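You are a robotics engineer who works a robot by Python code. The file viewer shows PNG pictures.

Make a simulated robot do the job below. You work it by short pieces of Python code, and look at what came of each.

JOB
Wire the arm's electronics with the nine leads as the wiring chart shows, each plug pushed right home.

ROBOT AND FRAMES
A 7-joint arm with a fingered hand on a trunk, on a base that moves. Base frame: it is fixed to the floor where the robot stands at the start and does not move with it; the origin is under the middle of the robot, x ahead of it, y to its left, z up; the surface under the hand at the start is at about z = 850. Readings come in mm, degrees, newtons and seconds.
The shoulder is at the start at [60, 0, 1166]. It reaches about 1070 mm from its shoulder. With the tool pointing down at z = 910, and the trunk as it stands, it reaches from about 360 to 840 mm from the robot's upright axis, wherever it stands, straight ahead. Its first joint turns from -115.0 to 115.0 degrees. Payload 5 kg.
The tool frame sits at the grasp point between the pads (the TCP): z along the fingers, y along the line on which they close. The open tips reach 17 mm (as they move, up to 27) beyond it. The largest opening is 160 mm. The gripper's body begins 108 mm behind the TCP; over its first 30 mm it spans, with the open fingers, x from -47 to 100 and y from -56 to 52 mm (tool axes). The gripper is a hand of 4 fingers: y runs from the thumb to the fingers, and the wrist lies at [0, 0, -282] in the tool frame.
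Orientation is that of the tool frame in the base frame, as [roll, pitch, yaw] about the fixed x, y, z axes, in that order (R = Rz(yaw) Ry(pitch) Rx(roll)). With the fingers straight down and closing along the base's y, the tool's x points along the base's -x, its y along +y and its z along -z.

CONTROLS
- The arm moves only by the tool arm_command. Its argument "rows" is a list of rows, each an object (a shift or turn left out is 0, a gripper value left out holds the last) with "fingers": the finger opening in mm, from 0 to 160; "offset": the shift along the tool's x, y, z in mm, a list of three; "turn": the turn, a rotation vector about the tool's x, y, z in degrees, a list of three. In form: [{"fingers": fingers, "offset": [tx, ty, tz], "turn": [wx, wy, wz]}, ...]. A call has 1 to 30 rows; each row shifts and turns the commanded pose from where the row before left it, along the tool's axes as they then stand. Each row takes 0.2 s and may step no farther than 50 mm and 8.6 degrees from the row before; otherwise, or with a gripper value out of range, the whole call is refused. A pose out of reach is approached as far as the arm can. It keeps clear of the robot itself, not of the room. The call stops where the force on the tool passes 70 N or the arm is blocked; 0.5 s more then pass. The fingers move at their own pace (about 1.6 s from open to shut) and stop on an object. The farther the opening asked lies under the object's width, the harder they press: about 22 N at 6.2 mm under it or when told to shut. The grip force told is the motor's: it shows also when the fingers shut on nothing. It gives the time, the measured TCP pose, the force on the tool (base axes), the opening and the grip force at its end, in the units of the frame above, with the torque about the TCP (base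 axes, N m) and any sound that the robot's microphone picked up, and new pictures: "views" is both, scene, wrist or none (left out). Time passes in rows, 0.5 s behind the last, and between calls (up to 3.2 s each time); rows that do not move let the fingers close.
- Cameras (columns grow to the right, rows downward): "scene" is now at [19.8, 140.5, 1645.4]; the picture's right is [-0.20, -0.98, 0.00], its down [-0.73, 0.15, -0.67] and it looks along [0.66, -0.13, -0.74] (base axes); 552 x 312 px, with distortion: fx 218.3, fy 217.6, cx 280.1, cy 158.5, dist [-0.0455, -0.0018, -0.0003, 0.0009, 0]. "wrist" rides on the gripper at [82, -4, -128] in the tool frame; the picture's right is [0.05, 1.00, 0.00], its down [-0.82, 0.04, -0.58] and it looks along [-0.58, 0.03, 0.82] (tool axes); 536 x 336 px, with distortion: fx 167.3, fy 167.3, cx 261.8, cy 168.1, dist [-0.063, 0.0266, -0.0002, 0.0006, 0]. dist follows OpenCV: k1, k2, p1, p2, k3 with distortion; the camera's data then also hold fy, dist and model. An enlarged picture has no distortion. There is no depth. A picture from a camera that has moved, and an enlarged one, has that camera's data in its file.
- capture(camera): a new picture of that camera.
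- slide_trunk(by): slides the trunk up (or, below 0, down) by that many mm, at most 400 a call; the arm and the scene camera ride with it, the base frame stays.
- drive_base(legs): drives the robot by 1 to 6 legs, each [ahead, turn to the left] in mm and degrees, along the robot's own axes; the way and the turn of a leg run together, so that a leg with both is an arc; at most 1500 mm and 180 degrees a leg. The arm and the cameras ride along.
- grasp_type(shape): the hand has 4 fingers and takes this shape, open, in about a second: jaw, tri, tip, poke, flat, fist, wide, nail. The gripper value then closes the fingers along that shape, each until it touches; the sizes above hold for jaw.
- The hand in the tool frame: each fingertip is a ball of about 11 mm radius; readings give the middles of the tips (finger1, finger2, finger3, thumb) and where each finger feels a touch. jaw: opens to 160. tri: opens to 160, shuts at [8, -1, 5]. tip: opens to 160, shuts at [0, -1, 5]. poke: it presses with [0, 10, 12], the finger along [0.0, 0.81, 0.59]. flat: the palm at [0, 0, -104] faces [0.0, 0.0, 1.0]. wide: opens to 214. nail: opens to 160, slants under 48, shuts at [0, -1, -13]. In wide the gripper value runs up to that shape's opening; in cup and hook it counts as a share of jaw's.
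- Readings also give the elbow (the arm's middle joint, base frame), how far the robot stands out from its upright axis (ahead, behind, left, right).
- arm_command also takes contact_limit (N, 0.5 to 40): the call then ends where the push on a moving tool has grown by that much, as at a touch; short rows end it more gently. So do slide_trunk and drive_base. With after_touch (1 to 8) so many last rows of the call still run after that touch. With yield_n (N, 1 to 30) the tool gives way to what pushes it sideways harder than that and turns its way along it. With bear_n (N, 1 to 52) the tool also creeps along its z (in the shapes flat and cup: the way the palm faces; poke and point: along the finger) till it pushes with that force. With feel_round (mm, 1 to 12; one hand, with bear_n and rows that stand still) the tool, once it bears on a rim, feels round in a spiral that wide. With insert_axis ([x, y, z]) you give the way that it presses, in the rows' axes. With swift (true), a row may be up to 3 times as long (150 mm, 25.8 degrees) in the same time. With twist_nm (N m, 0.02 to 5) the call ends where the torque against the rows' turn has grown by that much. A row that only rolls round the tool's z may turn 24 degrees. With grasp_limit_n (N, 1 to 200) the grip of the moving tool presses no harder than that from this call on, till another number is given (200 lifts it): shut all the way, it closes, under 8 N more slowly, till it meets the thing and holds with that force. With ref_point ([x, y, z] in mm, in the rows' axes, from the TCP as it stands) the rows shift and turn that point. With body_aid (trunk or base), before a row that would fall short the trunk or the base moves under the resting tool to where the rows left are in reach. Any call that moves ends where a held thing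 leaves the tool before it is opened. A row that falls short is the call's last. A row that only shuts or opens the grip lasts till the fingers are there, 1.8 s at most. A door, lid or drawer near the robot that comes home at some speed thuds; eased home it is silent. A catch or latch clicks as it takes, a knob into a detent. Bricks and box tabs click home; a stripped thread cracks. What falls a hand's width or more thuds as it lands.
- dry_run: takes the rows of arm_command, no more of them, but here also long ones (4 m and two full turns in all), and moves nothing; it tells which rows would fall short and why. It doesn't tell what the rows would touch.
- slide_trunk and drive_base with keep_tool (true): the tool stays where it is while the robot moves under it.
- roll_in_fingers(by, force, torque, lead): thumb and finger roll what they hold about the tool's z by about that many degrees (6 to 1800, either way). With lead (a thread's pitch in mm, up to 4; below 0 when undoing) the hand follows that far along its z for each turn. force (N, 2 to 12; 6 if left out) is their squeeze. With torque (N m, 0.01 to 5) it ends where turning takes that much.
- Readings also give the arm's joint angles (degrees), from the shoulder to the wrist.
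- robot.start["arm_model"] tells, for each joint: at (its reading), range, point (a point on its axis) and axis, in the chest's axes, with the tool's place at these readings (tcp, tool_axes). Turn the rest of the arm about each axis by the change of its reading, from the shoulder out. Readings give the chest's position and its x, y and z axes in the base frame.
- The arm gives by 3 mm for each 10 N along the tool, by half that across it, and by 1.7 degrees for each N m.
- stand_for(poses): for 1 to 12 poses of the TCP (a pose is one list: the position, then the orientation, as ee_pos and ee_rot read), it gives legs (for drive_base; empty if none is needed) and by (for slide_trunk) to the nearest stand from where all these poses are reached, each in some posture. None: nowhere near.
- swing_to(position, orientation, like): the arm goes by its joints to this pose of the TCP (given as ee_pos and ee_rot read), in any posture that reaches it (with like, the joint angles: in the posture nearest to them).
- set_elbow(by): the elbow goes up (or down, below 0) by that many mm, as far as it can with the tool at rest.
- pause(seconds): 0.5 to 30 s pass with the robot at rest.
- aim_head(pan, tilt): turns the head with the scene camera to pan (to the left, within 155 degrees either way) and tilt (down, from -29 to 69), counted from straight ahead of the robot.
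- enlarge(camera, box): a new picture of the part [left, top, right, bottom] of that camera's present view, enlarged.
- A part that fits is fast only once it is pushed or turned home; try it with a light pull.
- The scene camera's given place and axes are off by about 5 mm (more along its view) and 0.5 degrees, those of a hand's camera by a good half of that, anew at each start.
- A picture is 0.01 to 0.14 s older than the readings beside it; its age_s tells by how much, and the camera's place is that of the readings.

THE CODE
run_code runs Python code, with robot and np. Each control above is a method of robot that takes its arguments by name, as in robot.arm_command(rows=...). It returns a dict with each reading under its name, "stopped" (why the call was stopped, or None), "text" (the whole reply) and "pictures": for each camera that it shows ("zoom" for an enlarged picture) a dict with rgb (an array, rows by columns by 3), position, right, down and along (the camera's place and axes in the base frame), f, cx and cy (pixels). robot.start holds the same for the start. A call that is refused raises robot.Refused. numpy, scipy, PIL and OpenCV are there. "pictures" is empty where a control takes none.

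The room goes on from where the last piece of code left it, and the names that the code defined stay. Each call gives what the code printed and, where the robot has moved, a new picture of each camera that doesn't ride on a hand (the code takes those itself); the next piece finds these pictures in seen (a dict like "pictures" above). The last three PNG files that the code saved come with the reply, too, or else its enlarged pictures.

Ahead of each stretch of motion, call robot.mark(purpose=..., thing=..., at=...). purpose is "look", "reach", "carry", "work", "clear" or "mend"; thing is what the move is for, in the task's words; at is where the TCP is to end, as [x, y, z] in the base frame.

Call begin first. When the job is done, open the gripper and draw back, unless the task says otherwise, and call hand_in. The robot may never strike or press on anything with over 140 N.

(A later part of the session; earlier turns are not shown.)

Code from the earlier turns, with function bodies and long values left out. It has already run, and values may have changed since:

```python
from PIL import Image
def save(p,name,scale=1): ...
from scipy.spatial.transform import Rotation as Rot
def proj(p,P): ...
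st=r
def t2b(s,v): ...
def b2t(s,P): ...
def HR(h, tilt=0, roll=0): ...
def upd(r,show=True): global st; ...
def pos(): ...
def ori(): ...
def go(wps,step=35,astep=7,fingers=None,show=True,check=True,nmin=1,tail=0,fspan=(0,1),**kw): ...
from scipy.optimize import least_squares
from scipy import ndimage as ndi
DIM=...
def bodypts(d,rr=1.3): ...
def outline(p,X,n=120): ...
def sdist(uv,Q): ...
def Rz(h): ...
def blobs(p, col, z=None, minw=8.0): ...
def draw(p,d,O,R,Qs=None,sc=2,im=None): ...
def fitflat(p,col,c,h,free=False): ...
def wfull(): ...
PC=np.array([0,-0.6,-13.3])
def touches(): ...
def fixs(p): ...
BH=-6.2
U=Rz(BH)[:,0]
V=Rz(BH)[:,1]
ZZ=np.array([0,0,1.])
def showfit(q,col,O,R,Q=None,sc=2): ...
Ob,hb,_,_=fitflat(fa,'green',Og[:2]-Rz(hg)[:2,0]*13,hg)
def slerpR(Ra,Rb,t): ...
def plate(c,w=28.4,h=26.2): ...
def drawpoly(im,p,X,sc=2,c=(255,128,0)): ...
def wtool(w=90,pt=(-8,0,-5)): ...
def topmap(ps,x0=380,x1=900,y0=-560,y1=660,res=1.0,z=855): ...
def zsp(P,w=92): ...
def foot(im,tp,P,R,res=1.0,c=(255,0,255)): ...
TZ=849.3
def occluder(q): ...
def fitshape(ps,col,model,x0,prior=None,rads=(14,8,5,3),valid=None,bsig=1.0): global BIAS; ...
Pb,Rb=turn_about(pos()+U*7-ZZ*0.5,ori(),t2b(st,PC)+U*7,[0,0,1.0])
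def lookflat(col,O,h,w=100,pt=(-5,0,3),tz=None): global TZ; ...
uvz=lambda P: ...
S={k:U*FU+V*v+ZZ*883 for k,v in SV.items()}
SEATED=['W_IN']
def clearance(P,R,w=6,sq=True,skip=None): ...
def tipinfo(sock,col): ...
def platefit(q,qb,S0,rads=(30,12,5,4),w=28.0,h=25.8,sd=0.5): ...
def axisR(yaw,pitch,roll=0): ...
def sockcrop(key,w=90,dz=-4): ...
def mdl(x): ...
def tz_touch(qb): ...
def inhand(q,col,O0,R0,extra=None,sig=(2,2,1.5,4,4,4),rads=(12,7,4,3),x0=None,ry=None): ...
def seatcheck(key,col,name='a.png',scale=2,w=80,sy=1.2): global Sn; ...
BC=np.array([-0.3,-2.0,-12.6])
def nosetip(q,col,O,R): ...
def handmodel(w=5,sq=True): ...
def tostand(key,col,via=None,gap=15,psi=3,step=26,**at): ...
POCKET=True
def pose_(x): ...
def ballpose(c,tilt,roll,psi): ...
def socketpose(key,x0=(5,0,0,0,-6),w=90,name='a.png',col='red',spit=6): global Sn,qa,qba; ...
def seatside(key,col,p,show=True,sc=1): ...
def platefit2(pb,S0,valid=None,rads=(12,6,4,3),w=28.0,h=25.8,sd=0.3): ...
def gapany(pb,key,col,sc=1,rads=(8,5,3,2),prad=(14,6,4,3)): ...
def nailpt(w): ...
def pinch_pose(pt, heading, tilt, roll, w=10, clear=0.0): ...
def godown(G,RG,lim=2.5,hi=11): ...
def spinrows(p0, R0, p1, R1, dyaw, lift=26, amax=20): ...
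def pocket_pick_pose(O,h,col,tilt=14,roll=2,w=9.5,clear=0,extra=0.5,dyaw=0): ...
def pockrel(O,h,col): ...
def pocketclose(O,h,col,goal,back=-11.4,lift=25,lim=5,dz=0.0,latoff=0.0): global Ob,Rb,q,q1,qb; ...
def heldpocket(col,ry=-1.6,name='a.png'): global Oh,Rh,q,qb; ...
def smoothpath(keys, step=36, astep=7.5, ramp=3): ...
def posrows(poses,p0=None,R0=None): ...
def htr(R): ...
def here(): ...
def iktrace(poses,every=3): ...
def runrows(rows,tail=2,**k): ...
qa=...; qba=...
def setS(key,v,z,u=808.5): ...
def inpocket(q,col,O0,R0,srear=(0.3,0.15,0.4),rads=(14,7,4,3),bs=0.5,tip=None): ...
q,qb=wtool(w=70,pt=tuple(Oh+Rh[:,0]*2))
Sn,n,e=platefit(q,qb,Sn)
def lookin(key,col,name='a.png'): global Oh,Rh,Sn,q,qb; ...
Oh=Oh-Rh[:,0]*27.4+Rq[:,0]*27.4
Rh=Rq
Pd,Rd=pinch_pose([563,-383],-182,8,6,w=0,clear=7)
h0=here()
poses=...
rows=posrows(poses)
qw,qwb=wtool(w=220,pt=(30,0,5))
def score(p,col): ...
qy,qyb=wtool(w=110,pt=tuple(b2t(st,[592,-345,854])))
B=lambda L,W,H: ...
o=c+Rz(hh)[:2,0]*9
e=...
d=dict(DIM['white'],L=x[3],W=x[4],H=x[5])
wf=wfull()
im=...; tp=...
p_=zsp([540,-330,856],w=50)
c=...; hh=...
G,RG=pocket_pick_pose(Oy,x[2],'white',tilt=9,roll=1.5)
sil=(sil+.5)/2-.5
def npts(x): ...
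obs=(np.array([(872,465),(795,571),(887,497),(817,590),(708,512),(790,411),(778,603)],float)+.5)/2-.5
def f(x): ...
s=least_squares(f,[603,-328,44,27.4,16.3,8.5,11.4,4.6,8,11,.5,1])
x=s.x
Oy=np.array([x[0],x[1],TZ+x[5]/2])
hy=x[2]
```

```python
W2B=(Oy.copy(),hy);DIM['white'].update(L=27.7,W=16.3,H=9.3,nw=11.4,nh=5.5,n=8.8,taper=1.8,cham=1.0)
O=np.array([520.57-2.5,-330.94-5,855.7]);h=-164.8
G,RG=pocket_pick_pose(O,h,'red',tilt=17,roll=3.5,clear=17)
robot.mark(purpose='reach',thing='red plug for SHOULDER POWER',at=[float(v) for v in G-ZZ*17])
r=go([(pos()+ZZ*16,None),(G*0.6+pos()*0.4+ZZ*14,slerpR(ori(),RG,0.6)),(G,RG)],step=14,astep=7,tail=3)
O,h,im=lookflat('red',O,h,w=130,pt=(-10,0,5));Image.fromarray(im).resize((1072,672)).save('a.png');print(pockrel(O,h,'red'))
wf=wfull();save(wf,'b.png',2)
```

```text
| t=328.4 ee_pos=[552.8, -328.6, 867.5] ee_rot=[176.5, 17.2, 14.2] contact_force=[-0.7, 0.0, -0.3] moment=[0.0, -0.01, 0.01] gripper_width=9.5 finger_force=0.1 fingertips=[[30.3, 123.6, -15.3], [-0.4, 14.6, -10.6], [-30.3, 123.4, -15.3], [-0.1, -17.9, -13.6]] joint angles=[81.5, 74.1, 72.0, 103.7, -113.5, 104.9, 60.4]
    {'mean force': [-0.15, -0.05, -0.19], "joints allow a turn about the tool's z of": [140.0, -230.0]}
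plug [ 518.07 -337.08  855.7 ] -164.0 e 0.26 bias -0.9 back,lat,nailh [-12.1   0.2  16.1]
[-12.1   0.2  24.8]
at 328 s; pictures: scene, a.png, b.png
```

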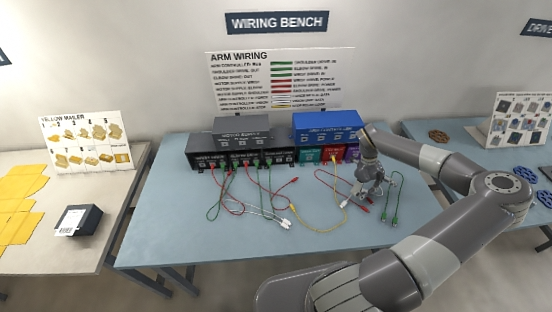

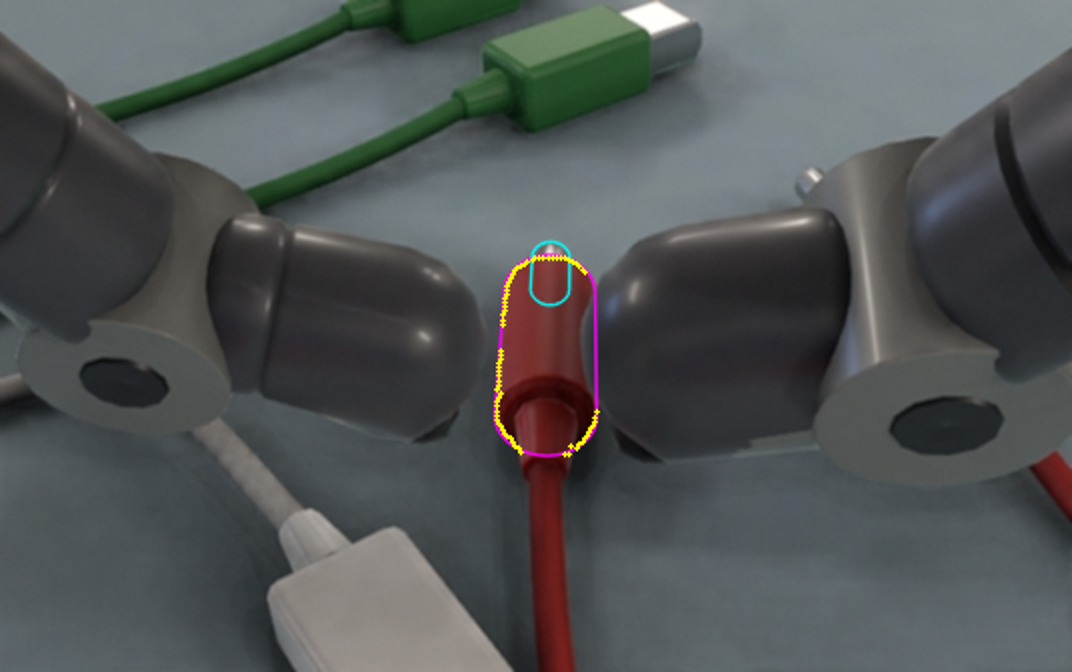

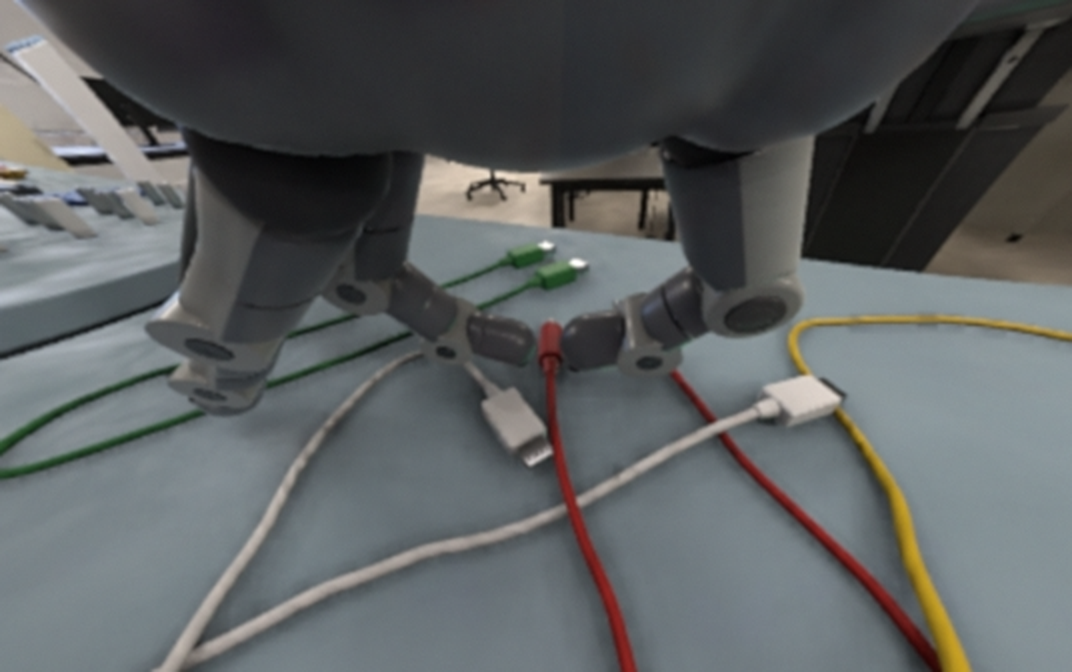

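```python
def pickpocket(O,h,col,goal,tilt=17,roll=3.5,hb=8.8,lim=6,lift=25,dyaw=0,hi=11):
    G,RG=pocket_pick_pose(O,h,col,tilt=tilt,roll=roll,extra=0.7,dyaw=dyaw)
    godown(G,RG,hi=hi)
    O,h,im=lookflat(col,O,h,w=100,pt=(-10,0,0),tz=tz_touch);Image.fromarray(im).resize((1072,672)).save('b.png');rl=pockrel(O,h,col)
    tt=touches();tz=min([t[2] for t in (tt[1],tt[3]) if t is not None]+[999]);nz=t2b(st,nailpt(st['gripper_width']))[2]
    hb_now=t2b(st,PC)[2]-(tz if tz<851.3 else 849.4)-DIM[col]['H']/2
    print('rel',rl,'hb now',round(hb_now,1),'touch z',round(tz,1),'nail z',round(nz,1))
    assert abs(rl[1])<3 and hb_now<hb+0.8
    t=np.radians(tilt);back=-(8.6*np.cos(t)+10.3*np.sin(t)+0.5)
    pocketclose(O,h,col,goal,back=back,lift=lift,lim=lim,dz=max(hb-hb_now,0))
pickpocket(O,h,'red','S_PWR')
```

```text
| t=331.3 ee_pos=[551.5, -329.0, 851.3] ee_rot=[176.0, 16.5, 14.8] contact_force=[-0.4, 0.2, 1.5] moment=[0.02, -0.02, -0.02] gripper_width=9.4 finger_force=0.1 fingertips=[[30.3, 123.6, -15.3], [-0.4, 14.6, -10.6], [-30.3, 123.4, -15.3], [-0.6, -17.0, -14.2]] joint angles=[81.7, 75.2, 70.9, 104.5, -114.5, 102.6, 61.7]
    {'stopped': "stopped in row 5: the force on the tool changed by as much as was asked; the commanded pose now lies on the row's line, as far along as the tool got", 'touch': [None, None, None, [8.0, -17.9, -1.7]], "joints allow a turn about the tool's z of": [140.0, -230.0], 'stopped in row 5': "the force on the tool changed by as much as was asked; the commanded pose now lies on the row's line, as far along as the tool got"}
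[None, None, None, array([ 554.4, -309.6,  849.5])]
plug [ 517.14 -336.78  855.19] -163.8 e 0.14 bias -0.5 back,lat,nailh [-12.3  -0.   -0.5]
rel [-12.3  -0.    8.8] hb now 8.1 touch z 849.5 nail z 849.8
| t=332.4 ee_pos=[552.0, -328.1, 850.9] ee_rot=[176.0, 16.5, 14.8] contact_force=[0.5, 0.0, 0.2] moment=[0.02, 0.02, -0.02] gripper_width=0.0 finger_force=6.0 fingertips=[[29.3, 122.5, -14.7], [0.2, 10.0, -10.6], [-29.8, 123.1, -13.0], [-0.8, -11.5, -13.8]] joint angles=[81.8, 75.2, 71.0, 104.7, -114.5, 102.6, 61.7]
    {'touch': [None, [-3.5, 2.0, -4.2], None, [-2.8, -4.9, -3.8]], "joints allow a turn about the tool's z of": [140.0, -230.0]}
| t=333.8 ee_pos=[552.4, -329.8, 877.5] ee_rot=[176.0, 16.5, 14.8] contact_force=[0.0, -0.1, -0.1] moment=[-0.01, -0.05, 0.0] gripper_width=0.0 finger_force=5.6 fingertips=[[30.3, 97.7, 4.3], [-0.4, 8.7, -11.5], [-30.1, 97.8, 4.4], [-0.8, -11.5, -13.8]] joint angles=[82.3, 72.5, 72.4, 104.9, -112.3, 103.6, 60.3]
    {'touch': [None, [-3.1, 2.4, -4.8], None, [-3.2, -2.7, -5.7]], "joints allow a turn about the tool's z of": [140.0, -230.0]}
bench rear [-8.2  0.4 -1.6] held rear [-8.2 -1.6 -1.6] [-0.  -0.  -0.1 -0.   4.3 -3.8] 0.26 -0.0 6
at 334 s; pictures: scene, b.png, a.png
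```

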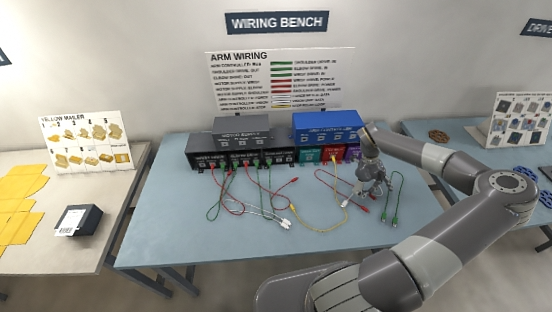

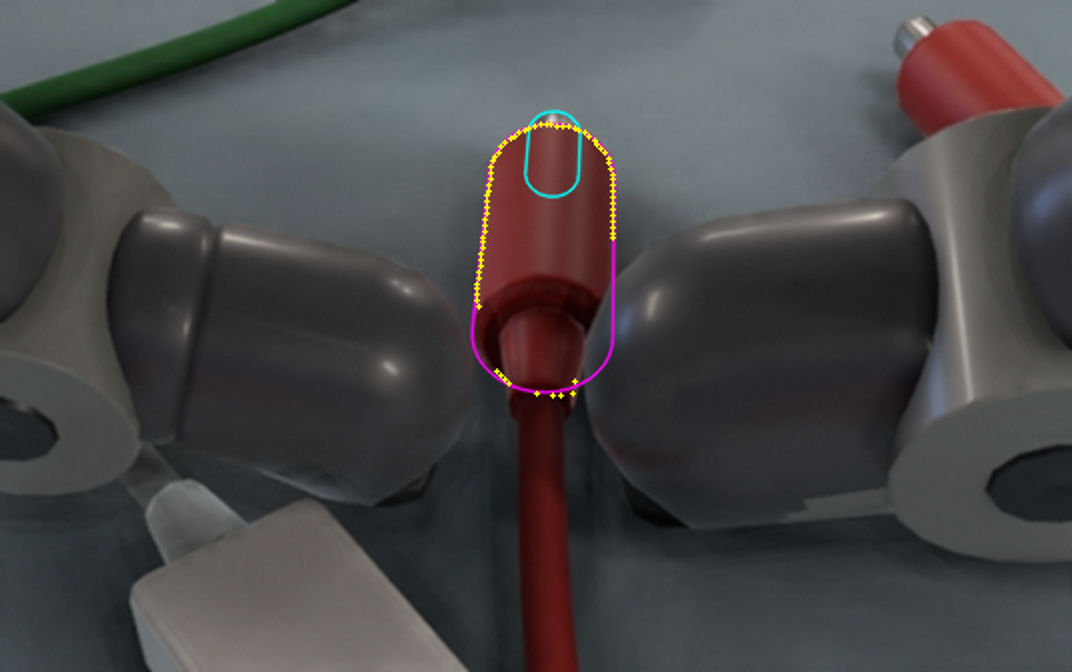

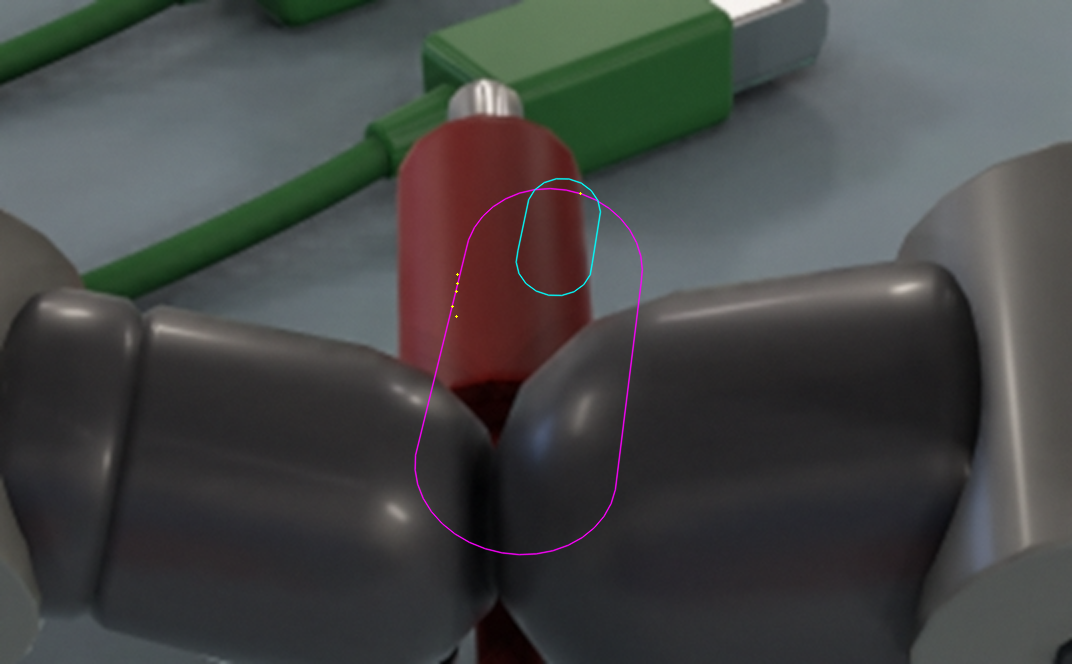

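```python
def inpocket_ms(q,col,O0,R0,pitches=(6,0,-6,-12,-18,-26),yaws=(-6,0,6),**k):
    L=DIM[col]['L'];r0=O0-R0[:,0]*L;S_=score(q,col);B=bodypts(DIM[col]);valid=occluder(q);best=None
    for pi in np.arange(max(pitches),min(pitches)-1,-2):
        for ya in np.arange(min(yaws),max(yaws)+.1,1.5):
            R=R0@Rot.from_euler('yz',[pi,ya],degrees=True).as_matrix();P,N=outline(q,B@R.T+r0+R[:,0]*L,n=80);ok=valid(q,P,0)
            A=P-N*3;C=P+N*3;g=np.nan_to_num(ndi.map_coordinates(S_,[A[:,1],A[:,0]],order=1,cval=np.nan)-ndi.map_coordinates(S_,[C[:,1],C[:,0]],order=1,cval=np.nan))
            s=(np.clip(g,-.3,.6)*ok).sum()
            if best is None or s>best[0]: best=(s,pi,ya,R)
    R=best[3];O,R,x,Q,e=inpocket(q,col,r0+R[:,0]*L,R,rads=(8,5,3),**k);x[4]+=best[1];x[5]+=best[2];return O,R,x,Q,e
def heldpocket(col,ry=-1.2,name='a.png'):
    global q,qb,Oh,Rh
    q,qb=wtool(w=80,pt=(-22,-2,-3));L=DIM[col]['L'];O0=Ob.copy();O0[1]+=ry-(Ob-Rb[:,0]*L)[1]
    Oh,Rh,x,Q,e=inpocket_ms(q,col,O0,Rb,srear=(.4,.2,.6),yaws=(-9,9));print('bench rear',(Ob-Rb[:,0]*L).round(1),'held rear',(Oh-Rh[:,0]*L).round(1),x.round(1),round(e,2),round(BIAS,1),len(Q),'level tilt',round(np.degrees(np.arcsin(Rh[2,0])),1))
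    Image.fromarray(showfit(q,col,Oh,Rh,Q,sc=2)).save(name)
def looksock(key,col,refit=True,name='a.png',sig=None,scale=2,w=80):
    global Oh,Rh,q,qb,Sn
    q,qb=wtool(w=w,pt=tuple((b2t(st,S[key])+Oh-Rh[:,0]*10)/2));Q=None
    if refit:
        if POCKET: Oh,Rh,x,Q,e=inpocket_ms(q,col,Oh,Rh,srear=(.1,.1,.3),pitches=(8,-28),yaws=(-9,9))
        else:
            sig=sig or ((.1,2,2.5,.01,6,4) if DIM[col]['round'] else (.1,1,1.5,2,4,3))
            Oh,Rh,x,Q,e=inhand(q,col,Oh,Rh,sig=sig,rads=(14,7,4,3),ry=((Oh-Rh[:,0]*DIM[col]['L'])[1],0.08))
        print('in-hand change',x.round(1),'e',round(e,2),'bias',round(BIAS,1),len(Q),'level tilt',round(np.degrees(np.arcsin(Rh[2,0])),1))
    Sn,n,e=platefit(q,qb,S[key]);print('socket',uvz(Sn),n,round(e,2))
    im=showfit(q,col,Oh,Rh,Q,sc=scale);drawpoly(im,qb,plate(Sn,28,25.8),sc=scale);Image.fromarray(im).save(name)
    assert n>12 and np.linalg.norm(Sn-S[key])<9
    return tipinfo(Sn,col)
heldpocket('red')
```

```text
bench rear [-8.2  0.4 -1.6] held rear [-8.5 -1.  -1.6] [  0.3   0.1   0.    0.  -11.    4. ] 0.21 -0.6 51 level tilt 5.8
at 334 s; pictures: a.png
```

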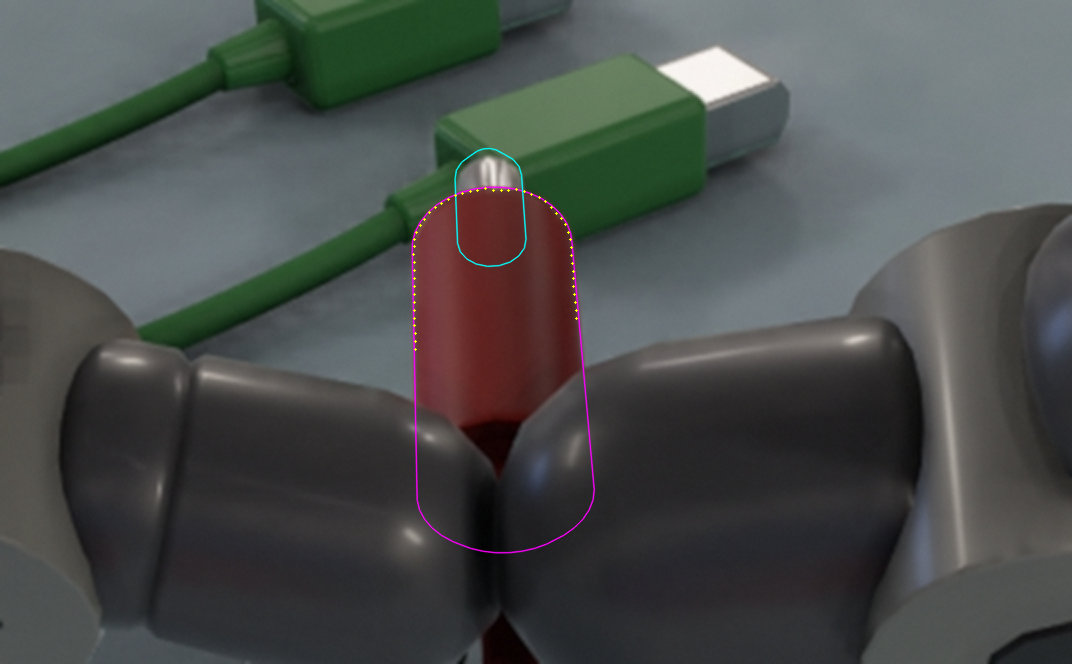

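```python
def standpose(key,col,gap,tilt,roll,yaw=1.5,dz=0,dv=0):
    R=HR(BH+yaw,tilt,roll);return S[key]-U*gap+ZZ*dz+V*dv-R@(Oh+Rh[:,0]*DIM[col]['n']),R
def carry(keys,step=34,astep=7.8,ramp=3,tail=3,w=0,minc=-1,**k):
    poses=smoothpath([here()]+keys,step=step,astep=astep,ramp=ramp);worst={}
    for p_,R_ in poses:
        for k_,v in clearance(p_,R_,w=st['gripper_width'],sq='now').items(): worst[k_]=min(v,worst.get(k_,99))
    rows=posrows(poses);sub=poses if len(poses)<=30 else poses[1::2]+poses[-1:]
    d=robot.dry_run(rows=posrows(sub)[:30])['text'].split('\n')[0];print(len(rows),d,worst)
    assert 'every row' in d and min([9]+list(worst.values()))>minc
    if 'fingers' in k: rows[0]['fingers']=k.pop('fingers')
    return runrows(rows,tail=tail,**k)
P,R=standpose('S_PWR','red',16,10,11,dz=8);hs=htr(R)
r=carry([(pos()+[10,25,35],-140,15,4),([600,-170,930],-70,12,6),(P-U*55+ZZ*30-V*20,-10,10,10),(P-U*14+ZZ*4,*hs),(P,*hs)])
tp_=looksock('S_PWR','red')
```

```text
25 every row is in reach {}
| t=339.6 ee_pos=[752.8, 8.4, 885.2] ee_rot=[168.5, 9.9, 173.3] contact_force=[0.6, -0.6, 1.1] moment=[0.03, 0.0, -0.02] gripper_width=0.0 finger_force=5.8 fingertips=[[30.3, 97.7, 4.3], [0.5, 8.0, -11.3], [-30.1, 97.0, 4.3], [-0.8, -11.5, -13.8]] joint angles=[56.9, 77.1, 78.0, 106.7, -101.5, 70.5, -56.1]
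    {'mean force': [0.23, 0.08, -0.13], 'touch': [None, [-3.4, 1.3, -4.2], None, [-2.7, -2.9, -4.7]], "joints allow a turn about the tool's z of": [240.0, -110.0]}
in-hand change [  0.1  -0.2   0.2   0.  -39.1  -6. ] e 0.49 bias -0.4 49 level tilt -33.5
socket [808.2  91.6 884.8] 61 0.06
tip u,v,z [-24.3  -6.9  29. ] yaw,pitch,roll [ -8.1 -42.9   9.2] F [ 0.7 -0.5  1.1]
at 340 s; pictures: scene, a.png
```

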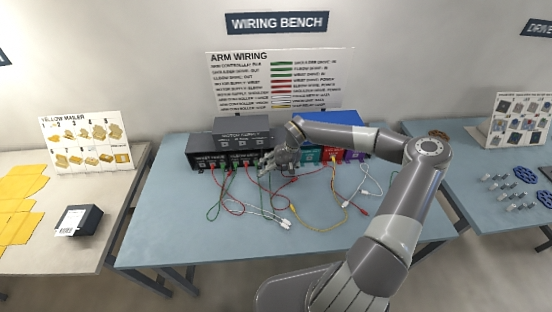

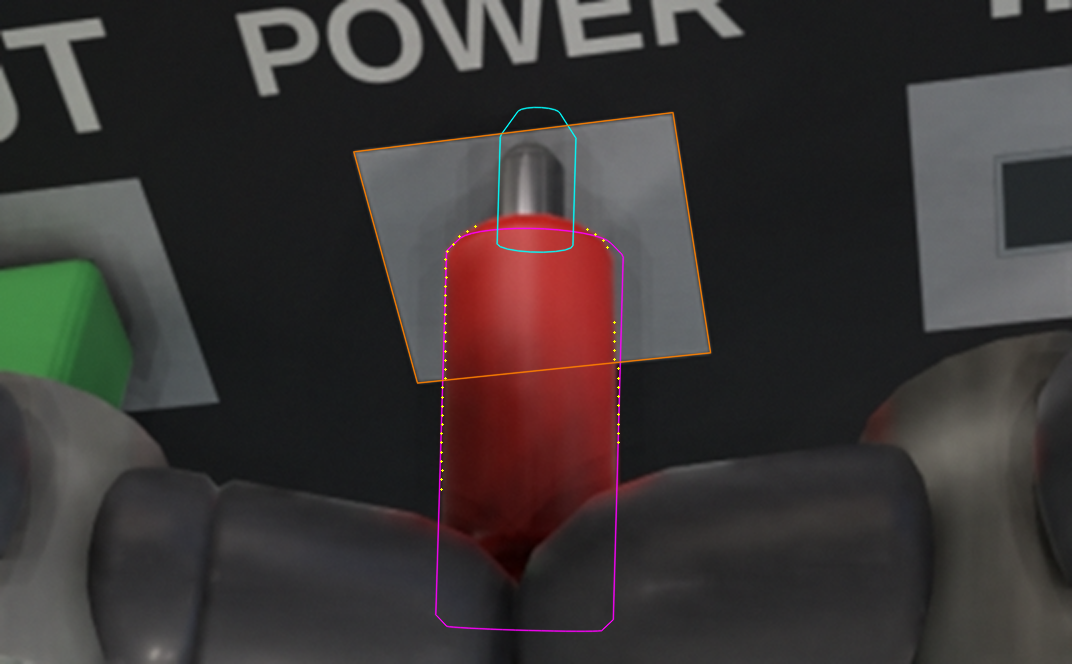

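```python
def fitup(col,tip=None,name='a.png',w=80):
    global q,qb,Oh,Rh
    q,qb=wtool(w=w,pt=(-28,-2,-12));L=DIM[col]['L'];best=None
    R0=HR(0,-8,0).T;O0=np.array([-8,-1.8,-5.5])+R0[:,0]*L
    Oh,Rh,x,Q,e=inpocket_ms(q,col,O0,R0,pitches=(14,-10),yaws=(-7.5,7.5),srear=(.5,.3,1),bs=0.3)
    if tip is not None: Oh,Rh,x2,Q,e=inpocket(q,col,Oh,Rh,srear=(.5,.3,1),bs=0.3,tip=tip,rads=(6,4,3))
    print('rear',(Oh-Rh[:,0]*L).round(1),x.round(1),round(e,2),round(BIAS,1),len(Q),'level tilt',round(np.degrees(np.arcsin(Rh[2,0])),1))
    Image.fromarray(showfit(q,col,Oh,Rh,Q,sc=2)).save(name)
DIM['red']['n']=9.2
fitup('red');tipinfo(Sn,'red')
def mouthpose(col,tilt,roll,yaw,dist):
    tipt=Oh+Rh[:,0]*(DIM[col]['n']-0.8);Rn=HR(BH+yaw,tilt,roll);return Sn-U*dist-Rn@tipt,Rn
for tilt,roll,yaw in((8,11,2),(8,14,4),(7,18,6),(7,22,8),(6,26,8)):
    Pn,Rn=mouthpose('red',tilt,roll,yaw,-1.5);a=Rn@Rh[:,0];print(tilt,roll,yaw,'plug yaw,pitch',np.degrees([np.arctan2(a@V,a@U),np.arcsin(a[2])]).round(1),clearance(Pn,Rn,w=0,sq='now'))
    c=Sn-U*(28.8+7.5)+Rn@np.array([0,0,-6.5]);print('    home',clearance(c-Rn@BC,Rn,w=0,sq='now'))
```

```text
rear [-8.7 -1.7 -6.7] [ 1.   0.   0.9 -0.  -2.3  3. ] 0.46 -0.2 72 level tilt -10.3
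tip u,v,z [-17.4  -4.2  21.1] yaw,pitch,roll [  0.5 -20.7  10.3] F [ 0.7 -0.5  1.1]
8 11 2 plug yaw,pitch [ 1.5 18.5] {'fin:S_OUT': 4.6, 'F-:box': 3.9, 'F-:E_IN': -8.7, 'F-n:box': 4.3, 'F-n:E_IN': -5.7}
    home {'F-:box': -0.9, 'F-:E_IN': -2.4, 'F-n:box': -0.5, 'F-n:E_IN': 0.9}
8 14 4 plug yaw,pitch [ 2.5 18.5] {'F-:E_IN': -8.0, 'F-n:E_IN': -6.2}
    home {'F-:box': 2.5, 'F-:E_IN': 2.7, 'F-n:box': 3.3, 'palm:box': 5.8}
7 18 6 plug yaw,pitch [ 3.5 17.4] {'F-:E_IN': -2.5, 'F-n:E_IN': 1.7, 'palm:box': 3.2}
    home {'F-:box': 6.0, 'palm:box': -1.3}
7 22 8 plug yaw,pitch [ 4.3 17.1] {'F-:E_IN': 4.5, 'palm:box': -0.2}
    home {'palm:box': -5.2}
6 26 8 plug yaw,pitch [ 3.5 15.9] {'thumb:tab': 5.8, 'palm:box': -3.2}
    home {'F-:box': 4.7, 'palm:box': -8.4, 'wrist:box': 2.5}
at 340 s; pictures: a.png
```

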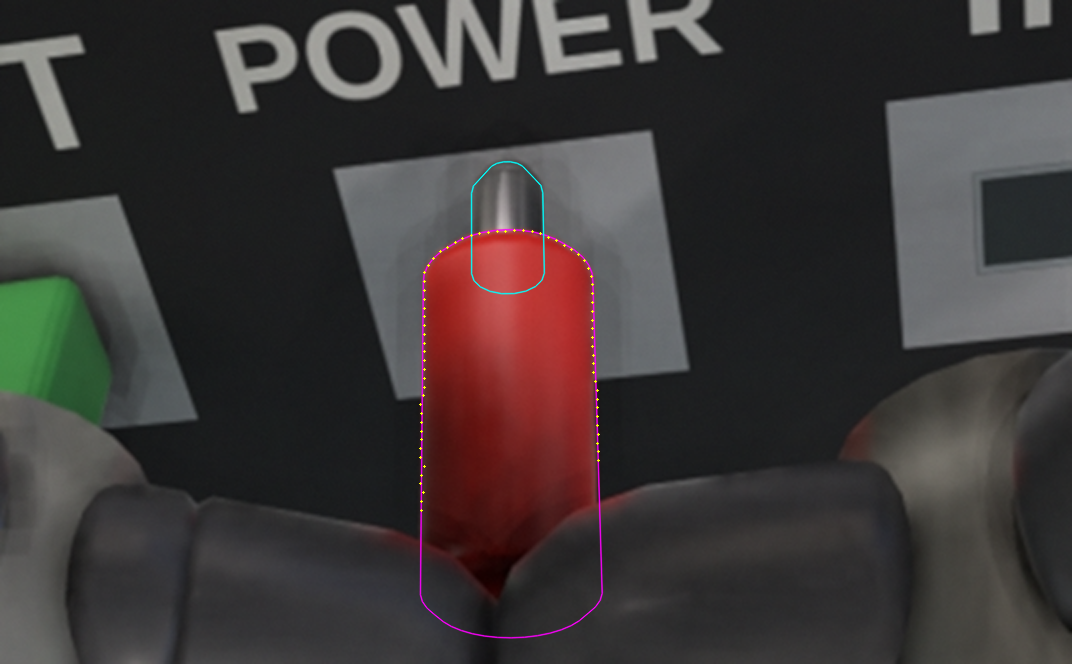

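```python
Pn,Rn=mouthpose('red',7.5,21,5,3.5);print(clearance(Pn,Rn,w=0,sq='now'),clearance(Pn+U*5,Rn,w=0,sq='now'))
robot.mark(purpose='work',thing='red plug home into SHOULDER POWER',at=[float(v) for v in Sn-U*36-ZZ*4])
r=go([(Pn-U*8+ZZ*8,Rn),(Pn-U*3,Rn),(Pn,Rn)],step=5,astep=3,tail=2,check=False)
t=lookin('S_PWR','red')
```

```text
{'F-:E_IN': 2.3} {'F-:E_IN': 2.3, 'palm:box': 4.8}
| t=341.7 ee_pos=[766.1, 11.1, 868.6] ee_rot=[158.7, 6.6, 176.1] contact_force=[-0.1, 0.5, 0.5] moment=[0.0, 0.02, 0.0] gripper_width=0.0 finger_force=6.2 fingertips=[[30.3, 97.7, 4.3], [0.5, 8.0, -11.3], [-30.1, 97.0, 4.3], [-0.8, -11.5, -13.8]] joint angles=[58.3, 84.4, 79.5, 99.3, -93.1, 70.3, -71.1]
    {'mean force': [0.59, -0.5, -0.21], 'touch': [None, [-2.9, 0.7, -5.0], None, [-3.6, -2.8, -4.9]], "joints allow a turn about the tool's z of": [250.0, -100.0]}
[-0.3  0.1 -0.1 -0.  -0.4 -0.9] 0.15 0.2 70 rear tool [-8.4 -1.6 -6.5]
[806.1  90.7 884.2] 55 rear [766.7  90.1 874.1]
tip u,v,z [-4.1 -0.5  1.1] yaw,pitch,roll [  0.3 -17.5  20.6] F [-0.2  0.5  0.5]
at 342 s; pictures: scene, a.png, b.png
```

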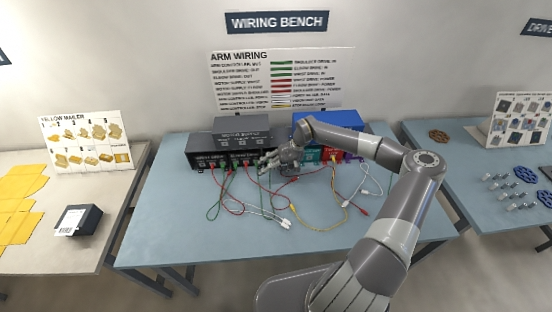

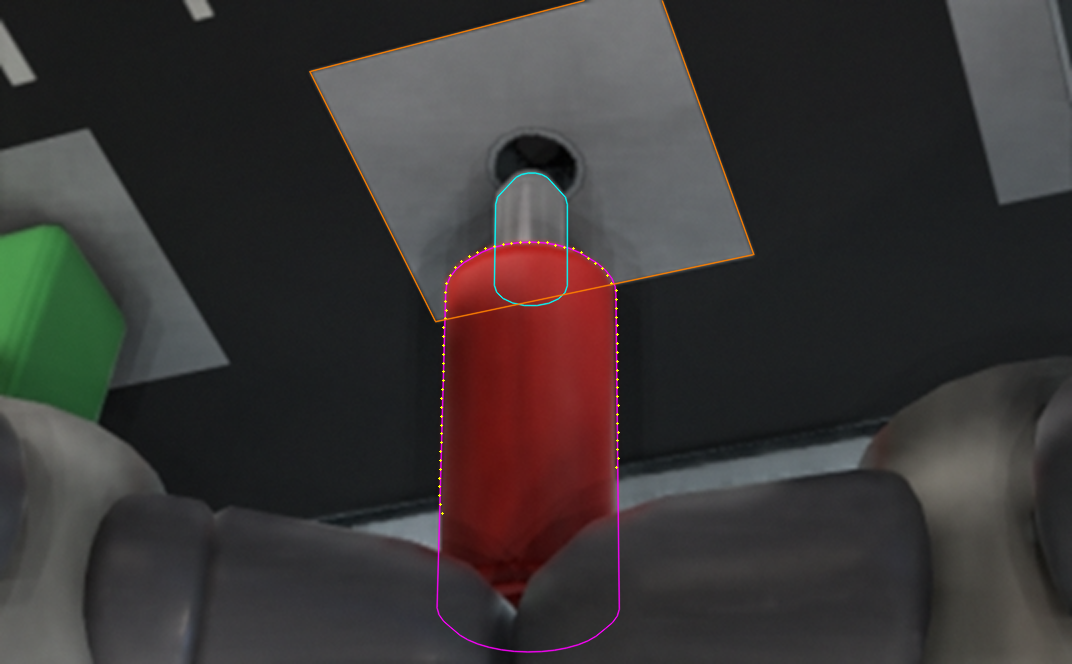

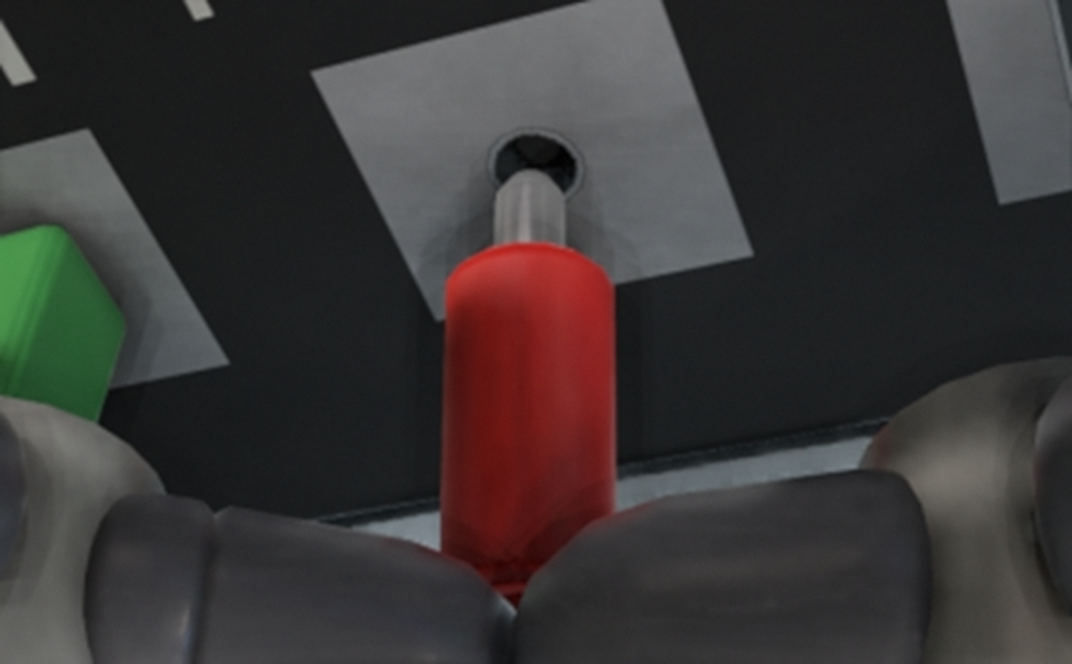

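```python
def swingin(key,col,t,Rend,adv=4.0,lim=9):
    global Oh,Rh
    L=DIM[col]['L'];rt=Oh-Rh[:,0]*L;R0=ori();r0=t2b(st,rt)
    r1=r0+U*(-t[0]+0.8)-V*t[1]*0.8+ZZ*(0.7-t[2])
    r2=Sn+U*((r1-Sn)@U+adv)+ZZ*0.2
    rm=(r1+r2)/2+U*0.1
    Rm_=slerpR(R0,Rend,0.35)
    r=go([(r1-R0@rt,R0),(rm-Rm_@rt,Rm_),(r2-Rend@rt,Rend)],step=1.6,astep=1.3,tail=2,contact_limit=lim,check=False)
    Rq=ori().T@axisR(0,-1,0)
    if DIM[col]['round']: Rh=Rq
    else: Rh=Rq
    Oh=rt+Rh[:,0]*L
    return lookin(key,col)
t=swingin('S_PWR','red',t,HR(BH+4,9,15.5))
```

```text
| t=344.5 ee_pos=[771.7, 11.7, 875.4] ee_rot=[163.1, 8.1, 175.5] contact_force=[-2.1, 0.6, -0.1] moment=[0.01, 0.04, -0.01] gripper_width=0.0 finger_force=6.4 fingertips=[[30.3, 97.7, 4.3], [0.1, 8.8, -11.1], [-30.1, 97.0, 4.3], [0.5, -13.1, -13.2]] joint angles=[56.2, 81.0, 78.5, 100.3, -95.6, 70.0, -66.1]
    {'stopped': "stopped in row 12: the force on the tool changed by as much as was asked; the commanded pose now lies on the row's line, as far along as the tool got", 'touch': [None, [-3.8, 0.4, -3.7], None, [-5.3, -4.0, -4.7]], "joints allow a turn about the tool's z of": [240.0, -100.0], 'stopped in row 12': "the force on the tool changed by as much as was asked; the commanded pose now lies on the row's line, as far along as the tool got"}
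[-0.3 -0.7 -1.4 -0.  -1.6 -1. ] 0.55 0.1 64 rear tool [-8.  -2.7 -5.4]
[806.4  91.8 884.5] 61 rear [772.8  93.1 881.2]
tip u,v,z [ 3.3  0.7 -1.5] yaw,pitch,roll [-1.  -2.7  0. ] F [-2.2  0.4 -0.1]
at 345 s; pictures: scene, a.png, b.png
```

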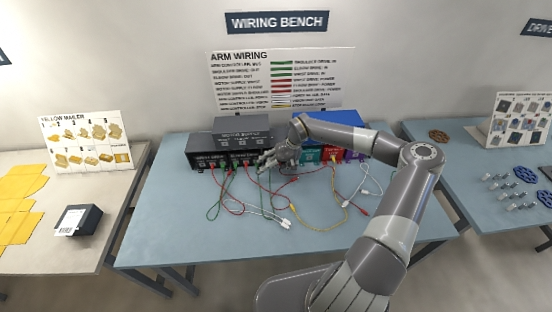

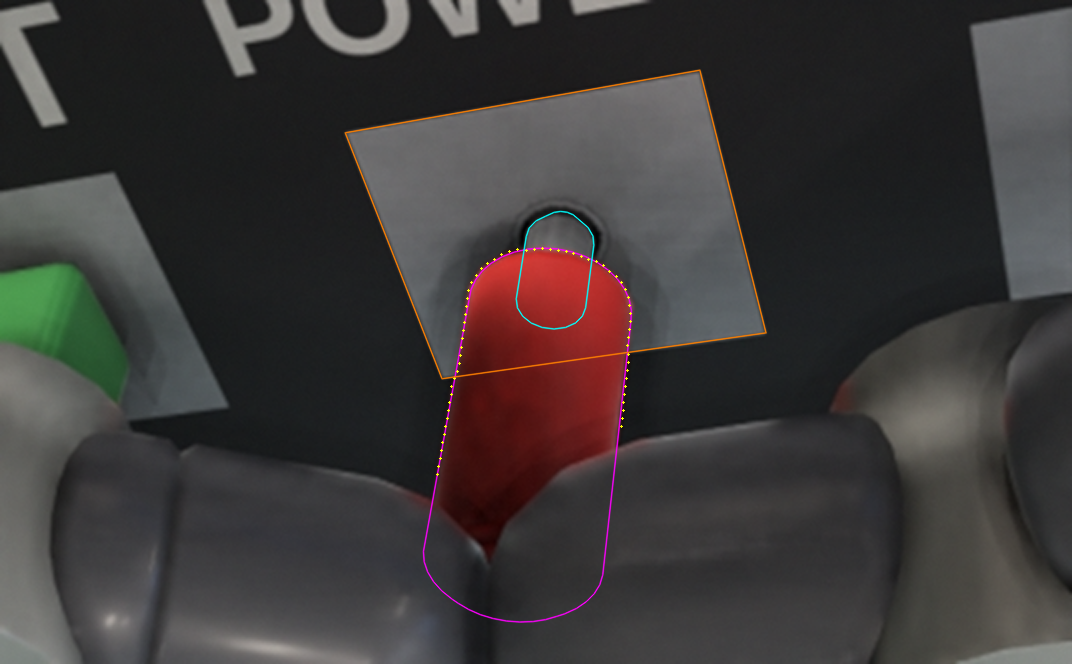

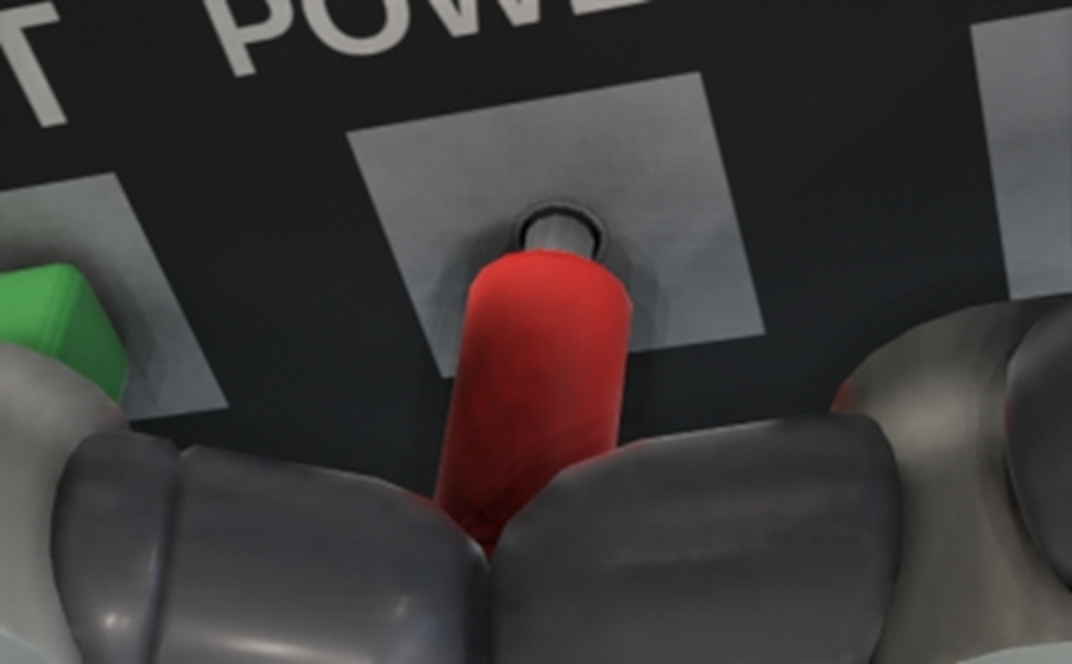

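```python
def tailoff(key,col,x0=(3,0,0,0,-3),name='a.png'):
    global Sn,qa,qba
    qa,qba,Sn=sockcrop(key,w=90,dz=-6);B=bodypts(DIM[col]);n_=DIM[col]['n'];L=DIM[col]['L']
    def pose_(x):
        R=axisR(x[3],x[4],x[5]);return Sn+V*x[1]+ZZ*x[2]+R[:,0]*(x[0]-n_),R
    def prior(x):
        O_,R_=pose_(x);rt=b2t(st,O_-R_[:,0]*L)
        return [x[1]/.3,x[2]/.2,(x[4]-x0[4])/6,x[5]/(0.01 if DIM[col]['round'] else 2),(rt[0]+7.3)/1.0,(rt[1]+1.8)/0.5]
    x,Qs,e=fitshape([qba],col,lambda x:B@pose_(x)[1].T+pose_(x)[0],list(x0)+[0],prior=prior,rads=(14,8,5,3),valid=occluder(qa),bsig=.3)
    O_,R_=pose_(x);rear=O_-R_[:,0]*L;off=uvz(rear-Sn);print('depth,v,z,yaw,pitch,roll',x.round(1),round(e,2),len(Qs[0]),'rear tool',b2t(st,rear).round(1),'tail off',off)
    Image.fromarray(showfit(qba,col,O_,R_,Qs[0],sc=2)).save(name);return x,off
def pushhome(key,col,x,off,Rend=None,lim=26,over=15):
    R0=ori();Rend=R0 if Rend is None else Rend;rt=np.array([-7.3,-1.8,-5.]);r1=t2b(st,rt)-V*off[1]*0.9-ZZ*off[2]*0.9+U*2
    P1=r1-Rend@rt;rem=DIM[col]['n']-x[0]
    r=go([(P1,Rend),(P1+U*(rem+over-2)+V*0.4,Rend)],step=1.6,astep=1,contact_limit=lim,check=False)
    seatcheck(key,col,w=90,name='b.png');print([None if t is None else uvz(t) for t in touches()],'balls',uvz(t2b(st,BC)-Sn));return r.get('heard')
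x,off=tailoff('S_PWR','red')
assert abs(off[1])<3 and abs(off[2])<5
pushhome('S_PWR','red',x,off,HR(BH+4,9,15.5))
```

```text
socket [806.4  91.8 884.6] 61 0.09
depth,v,z,yaw,pitch,roll [ 2.2  0.1  0.  -2.1 -6.4 -0. ] 0.4 62 rear tool [-6.9 -2.7 -5. ] tail off [-34.6   1.4  -3.9]
| t=348.2 ee_pos=[778.2, 9.2, 878.1] ee_rot=[164.9, 7.9, 175.3] contact_force=[-7.2, -1.0, -0.1] moment=[-0.01, 0.01, -0.05] gripper_width=0.0 finger_force=6.0 fingertips=[[30.3, 97.7, 4.3], [0.1, 8.8, -11.1], [-30.1, 97.0, 4.3], [0.5, -13.1, -13.2]] joint angles=[54.4, 79.5, 77.5, 98.5, -95.0, 70.6, -66.2]
    {'stopped': "stopped in row 16: the force on the tool changed by as much as was asked; the commanded pose now lies on the row's line, as far along as the tool got", 'touch': [None, [-3.6, 1.2, -3.5], None, [-4.5, -5.0, -2.9]], "joints allow a turn about the tool's z of": [240.0, -100.0], 'heard': 'snap', 'stopped in row 16': "the force on the tool changed by as much as was asked; the commanded pose now lies on the row's line, as far along as the tool got"}
socket [807.   90.2 883.4] 61 0.08
seat: gap 1.5 yaw 1.1 pitch -0.2 dv 0.0 roll 0.1 e 0.26 57
[None, array([776.2,  93.9, 881.1]), None, array([777.6,  88.1, 879. ])] balls [-35.   -1.8   5.1]
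at 348 s; pictures: scene, a.png, b.png
```

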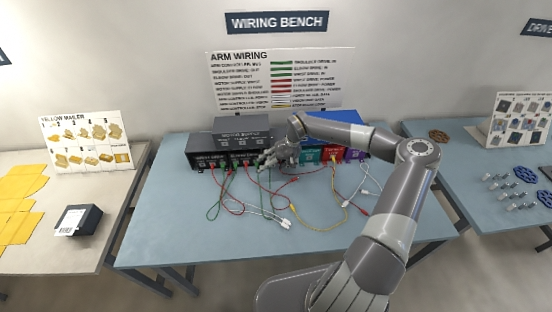

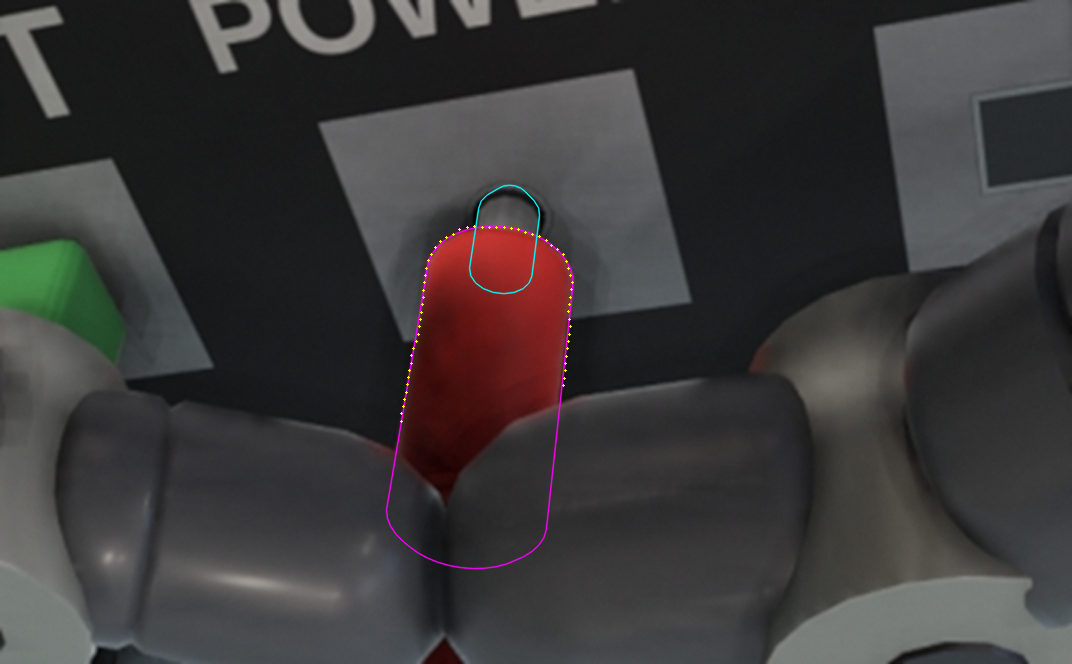

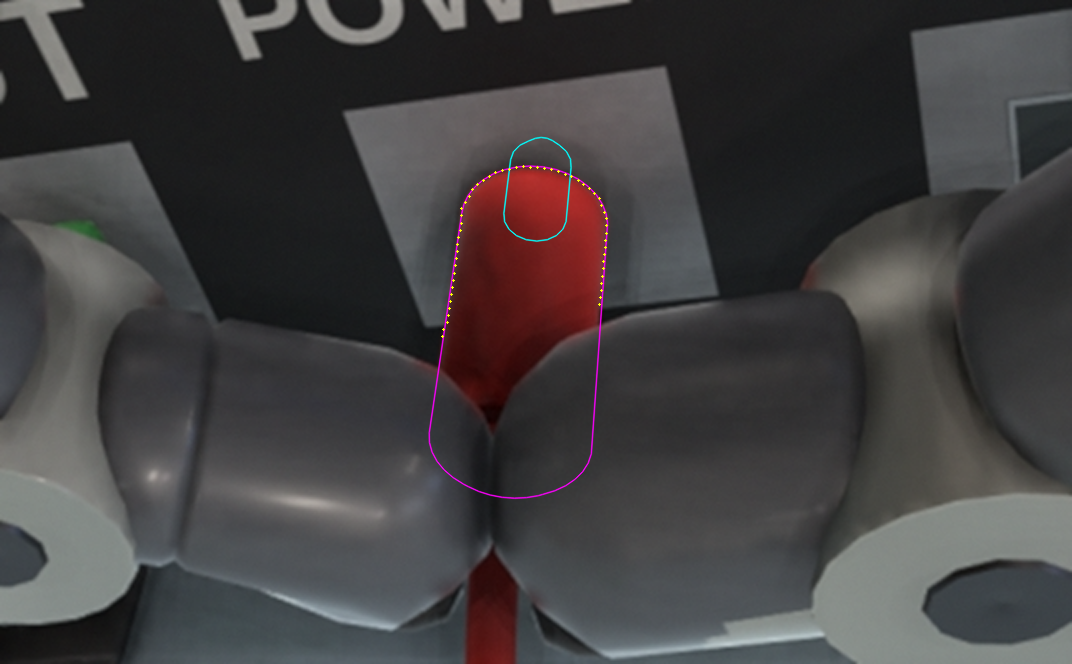

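```python
SEATED.append('S_PWR')
def survey(name='a.png',x0=330,x1=850,y0=-620,y1=250,res=0.8,pts=None):
    ps=[fixs(robot.capture(camera='scene')['pictures']['scene'])]+[zsp(P,w=120) for P in (pts or ([650,-450,855],[470,-450,855],[700,-200,855],[500,-220,855],[680,80,855],[500,40,855]))]
    im,tp=topmap(ps,x0=x0,x1=x1,y0=y0,y1=y1,res=res);Image.fromarray(im).save(name);return im,tp
im,tp=survey()
```

```text
at 348 s; pictures: a.png
```

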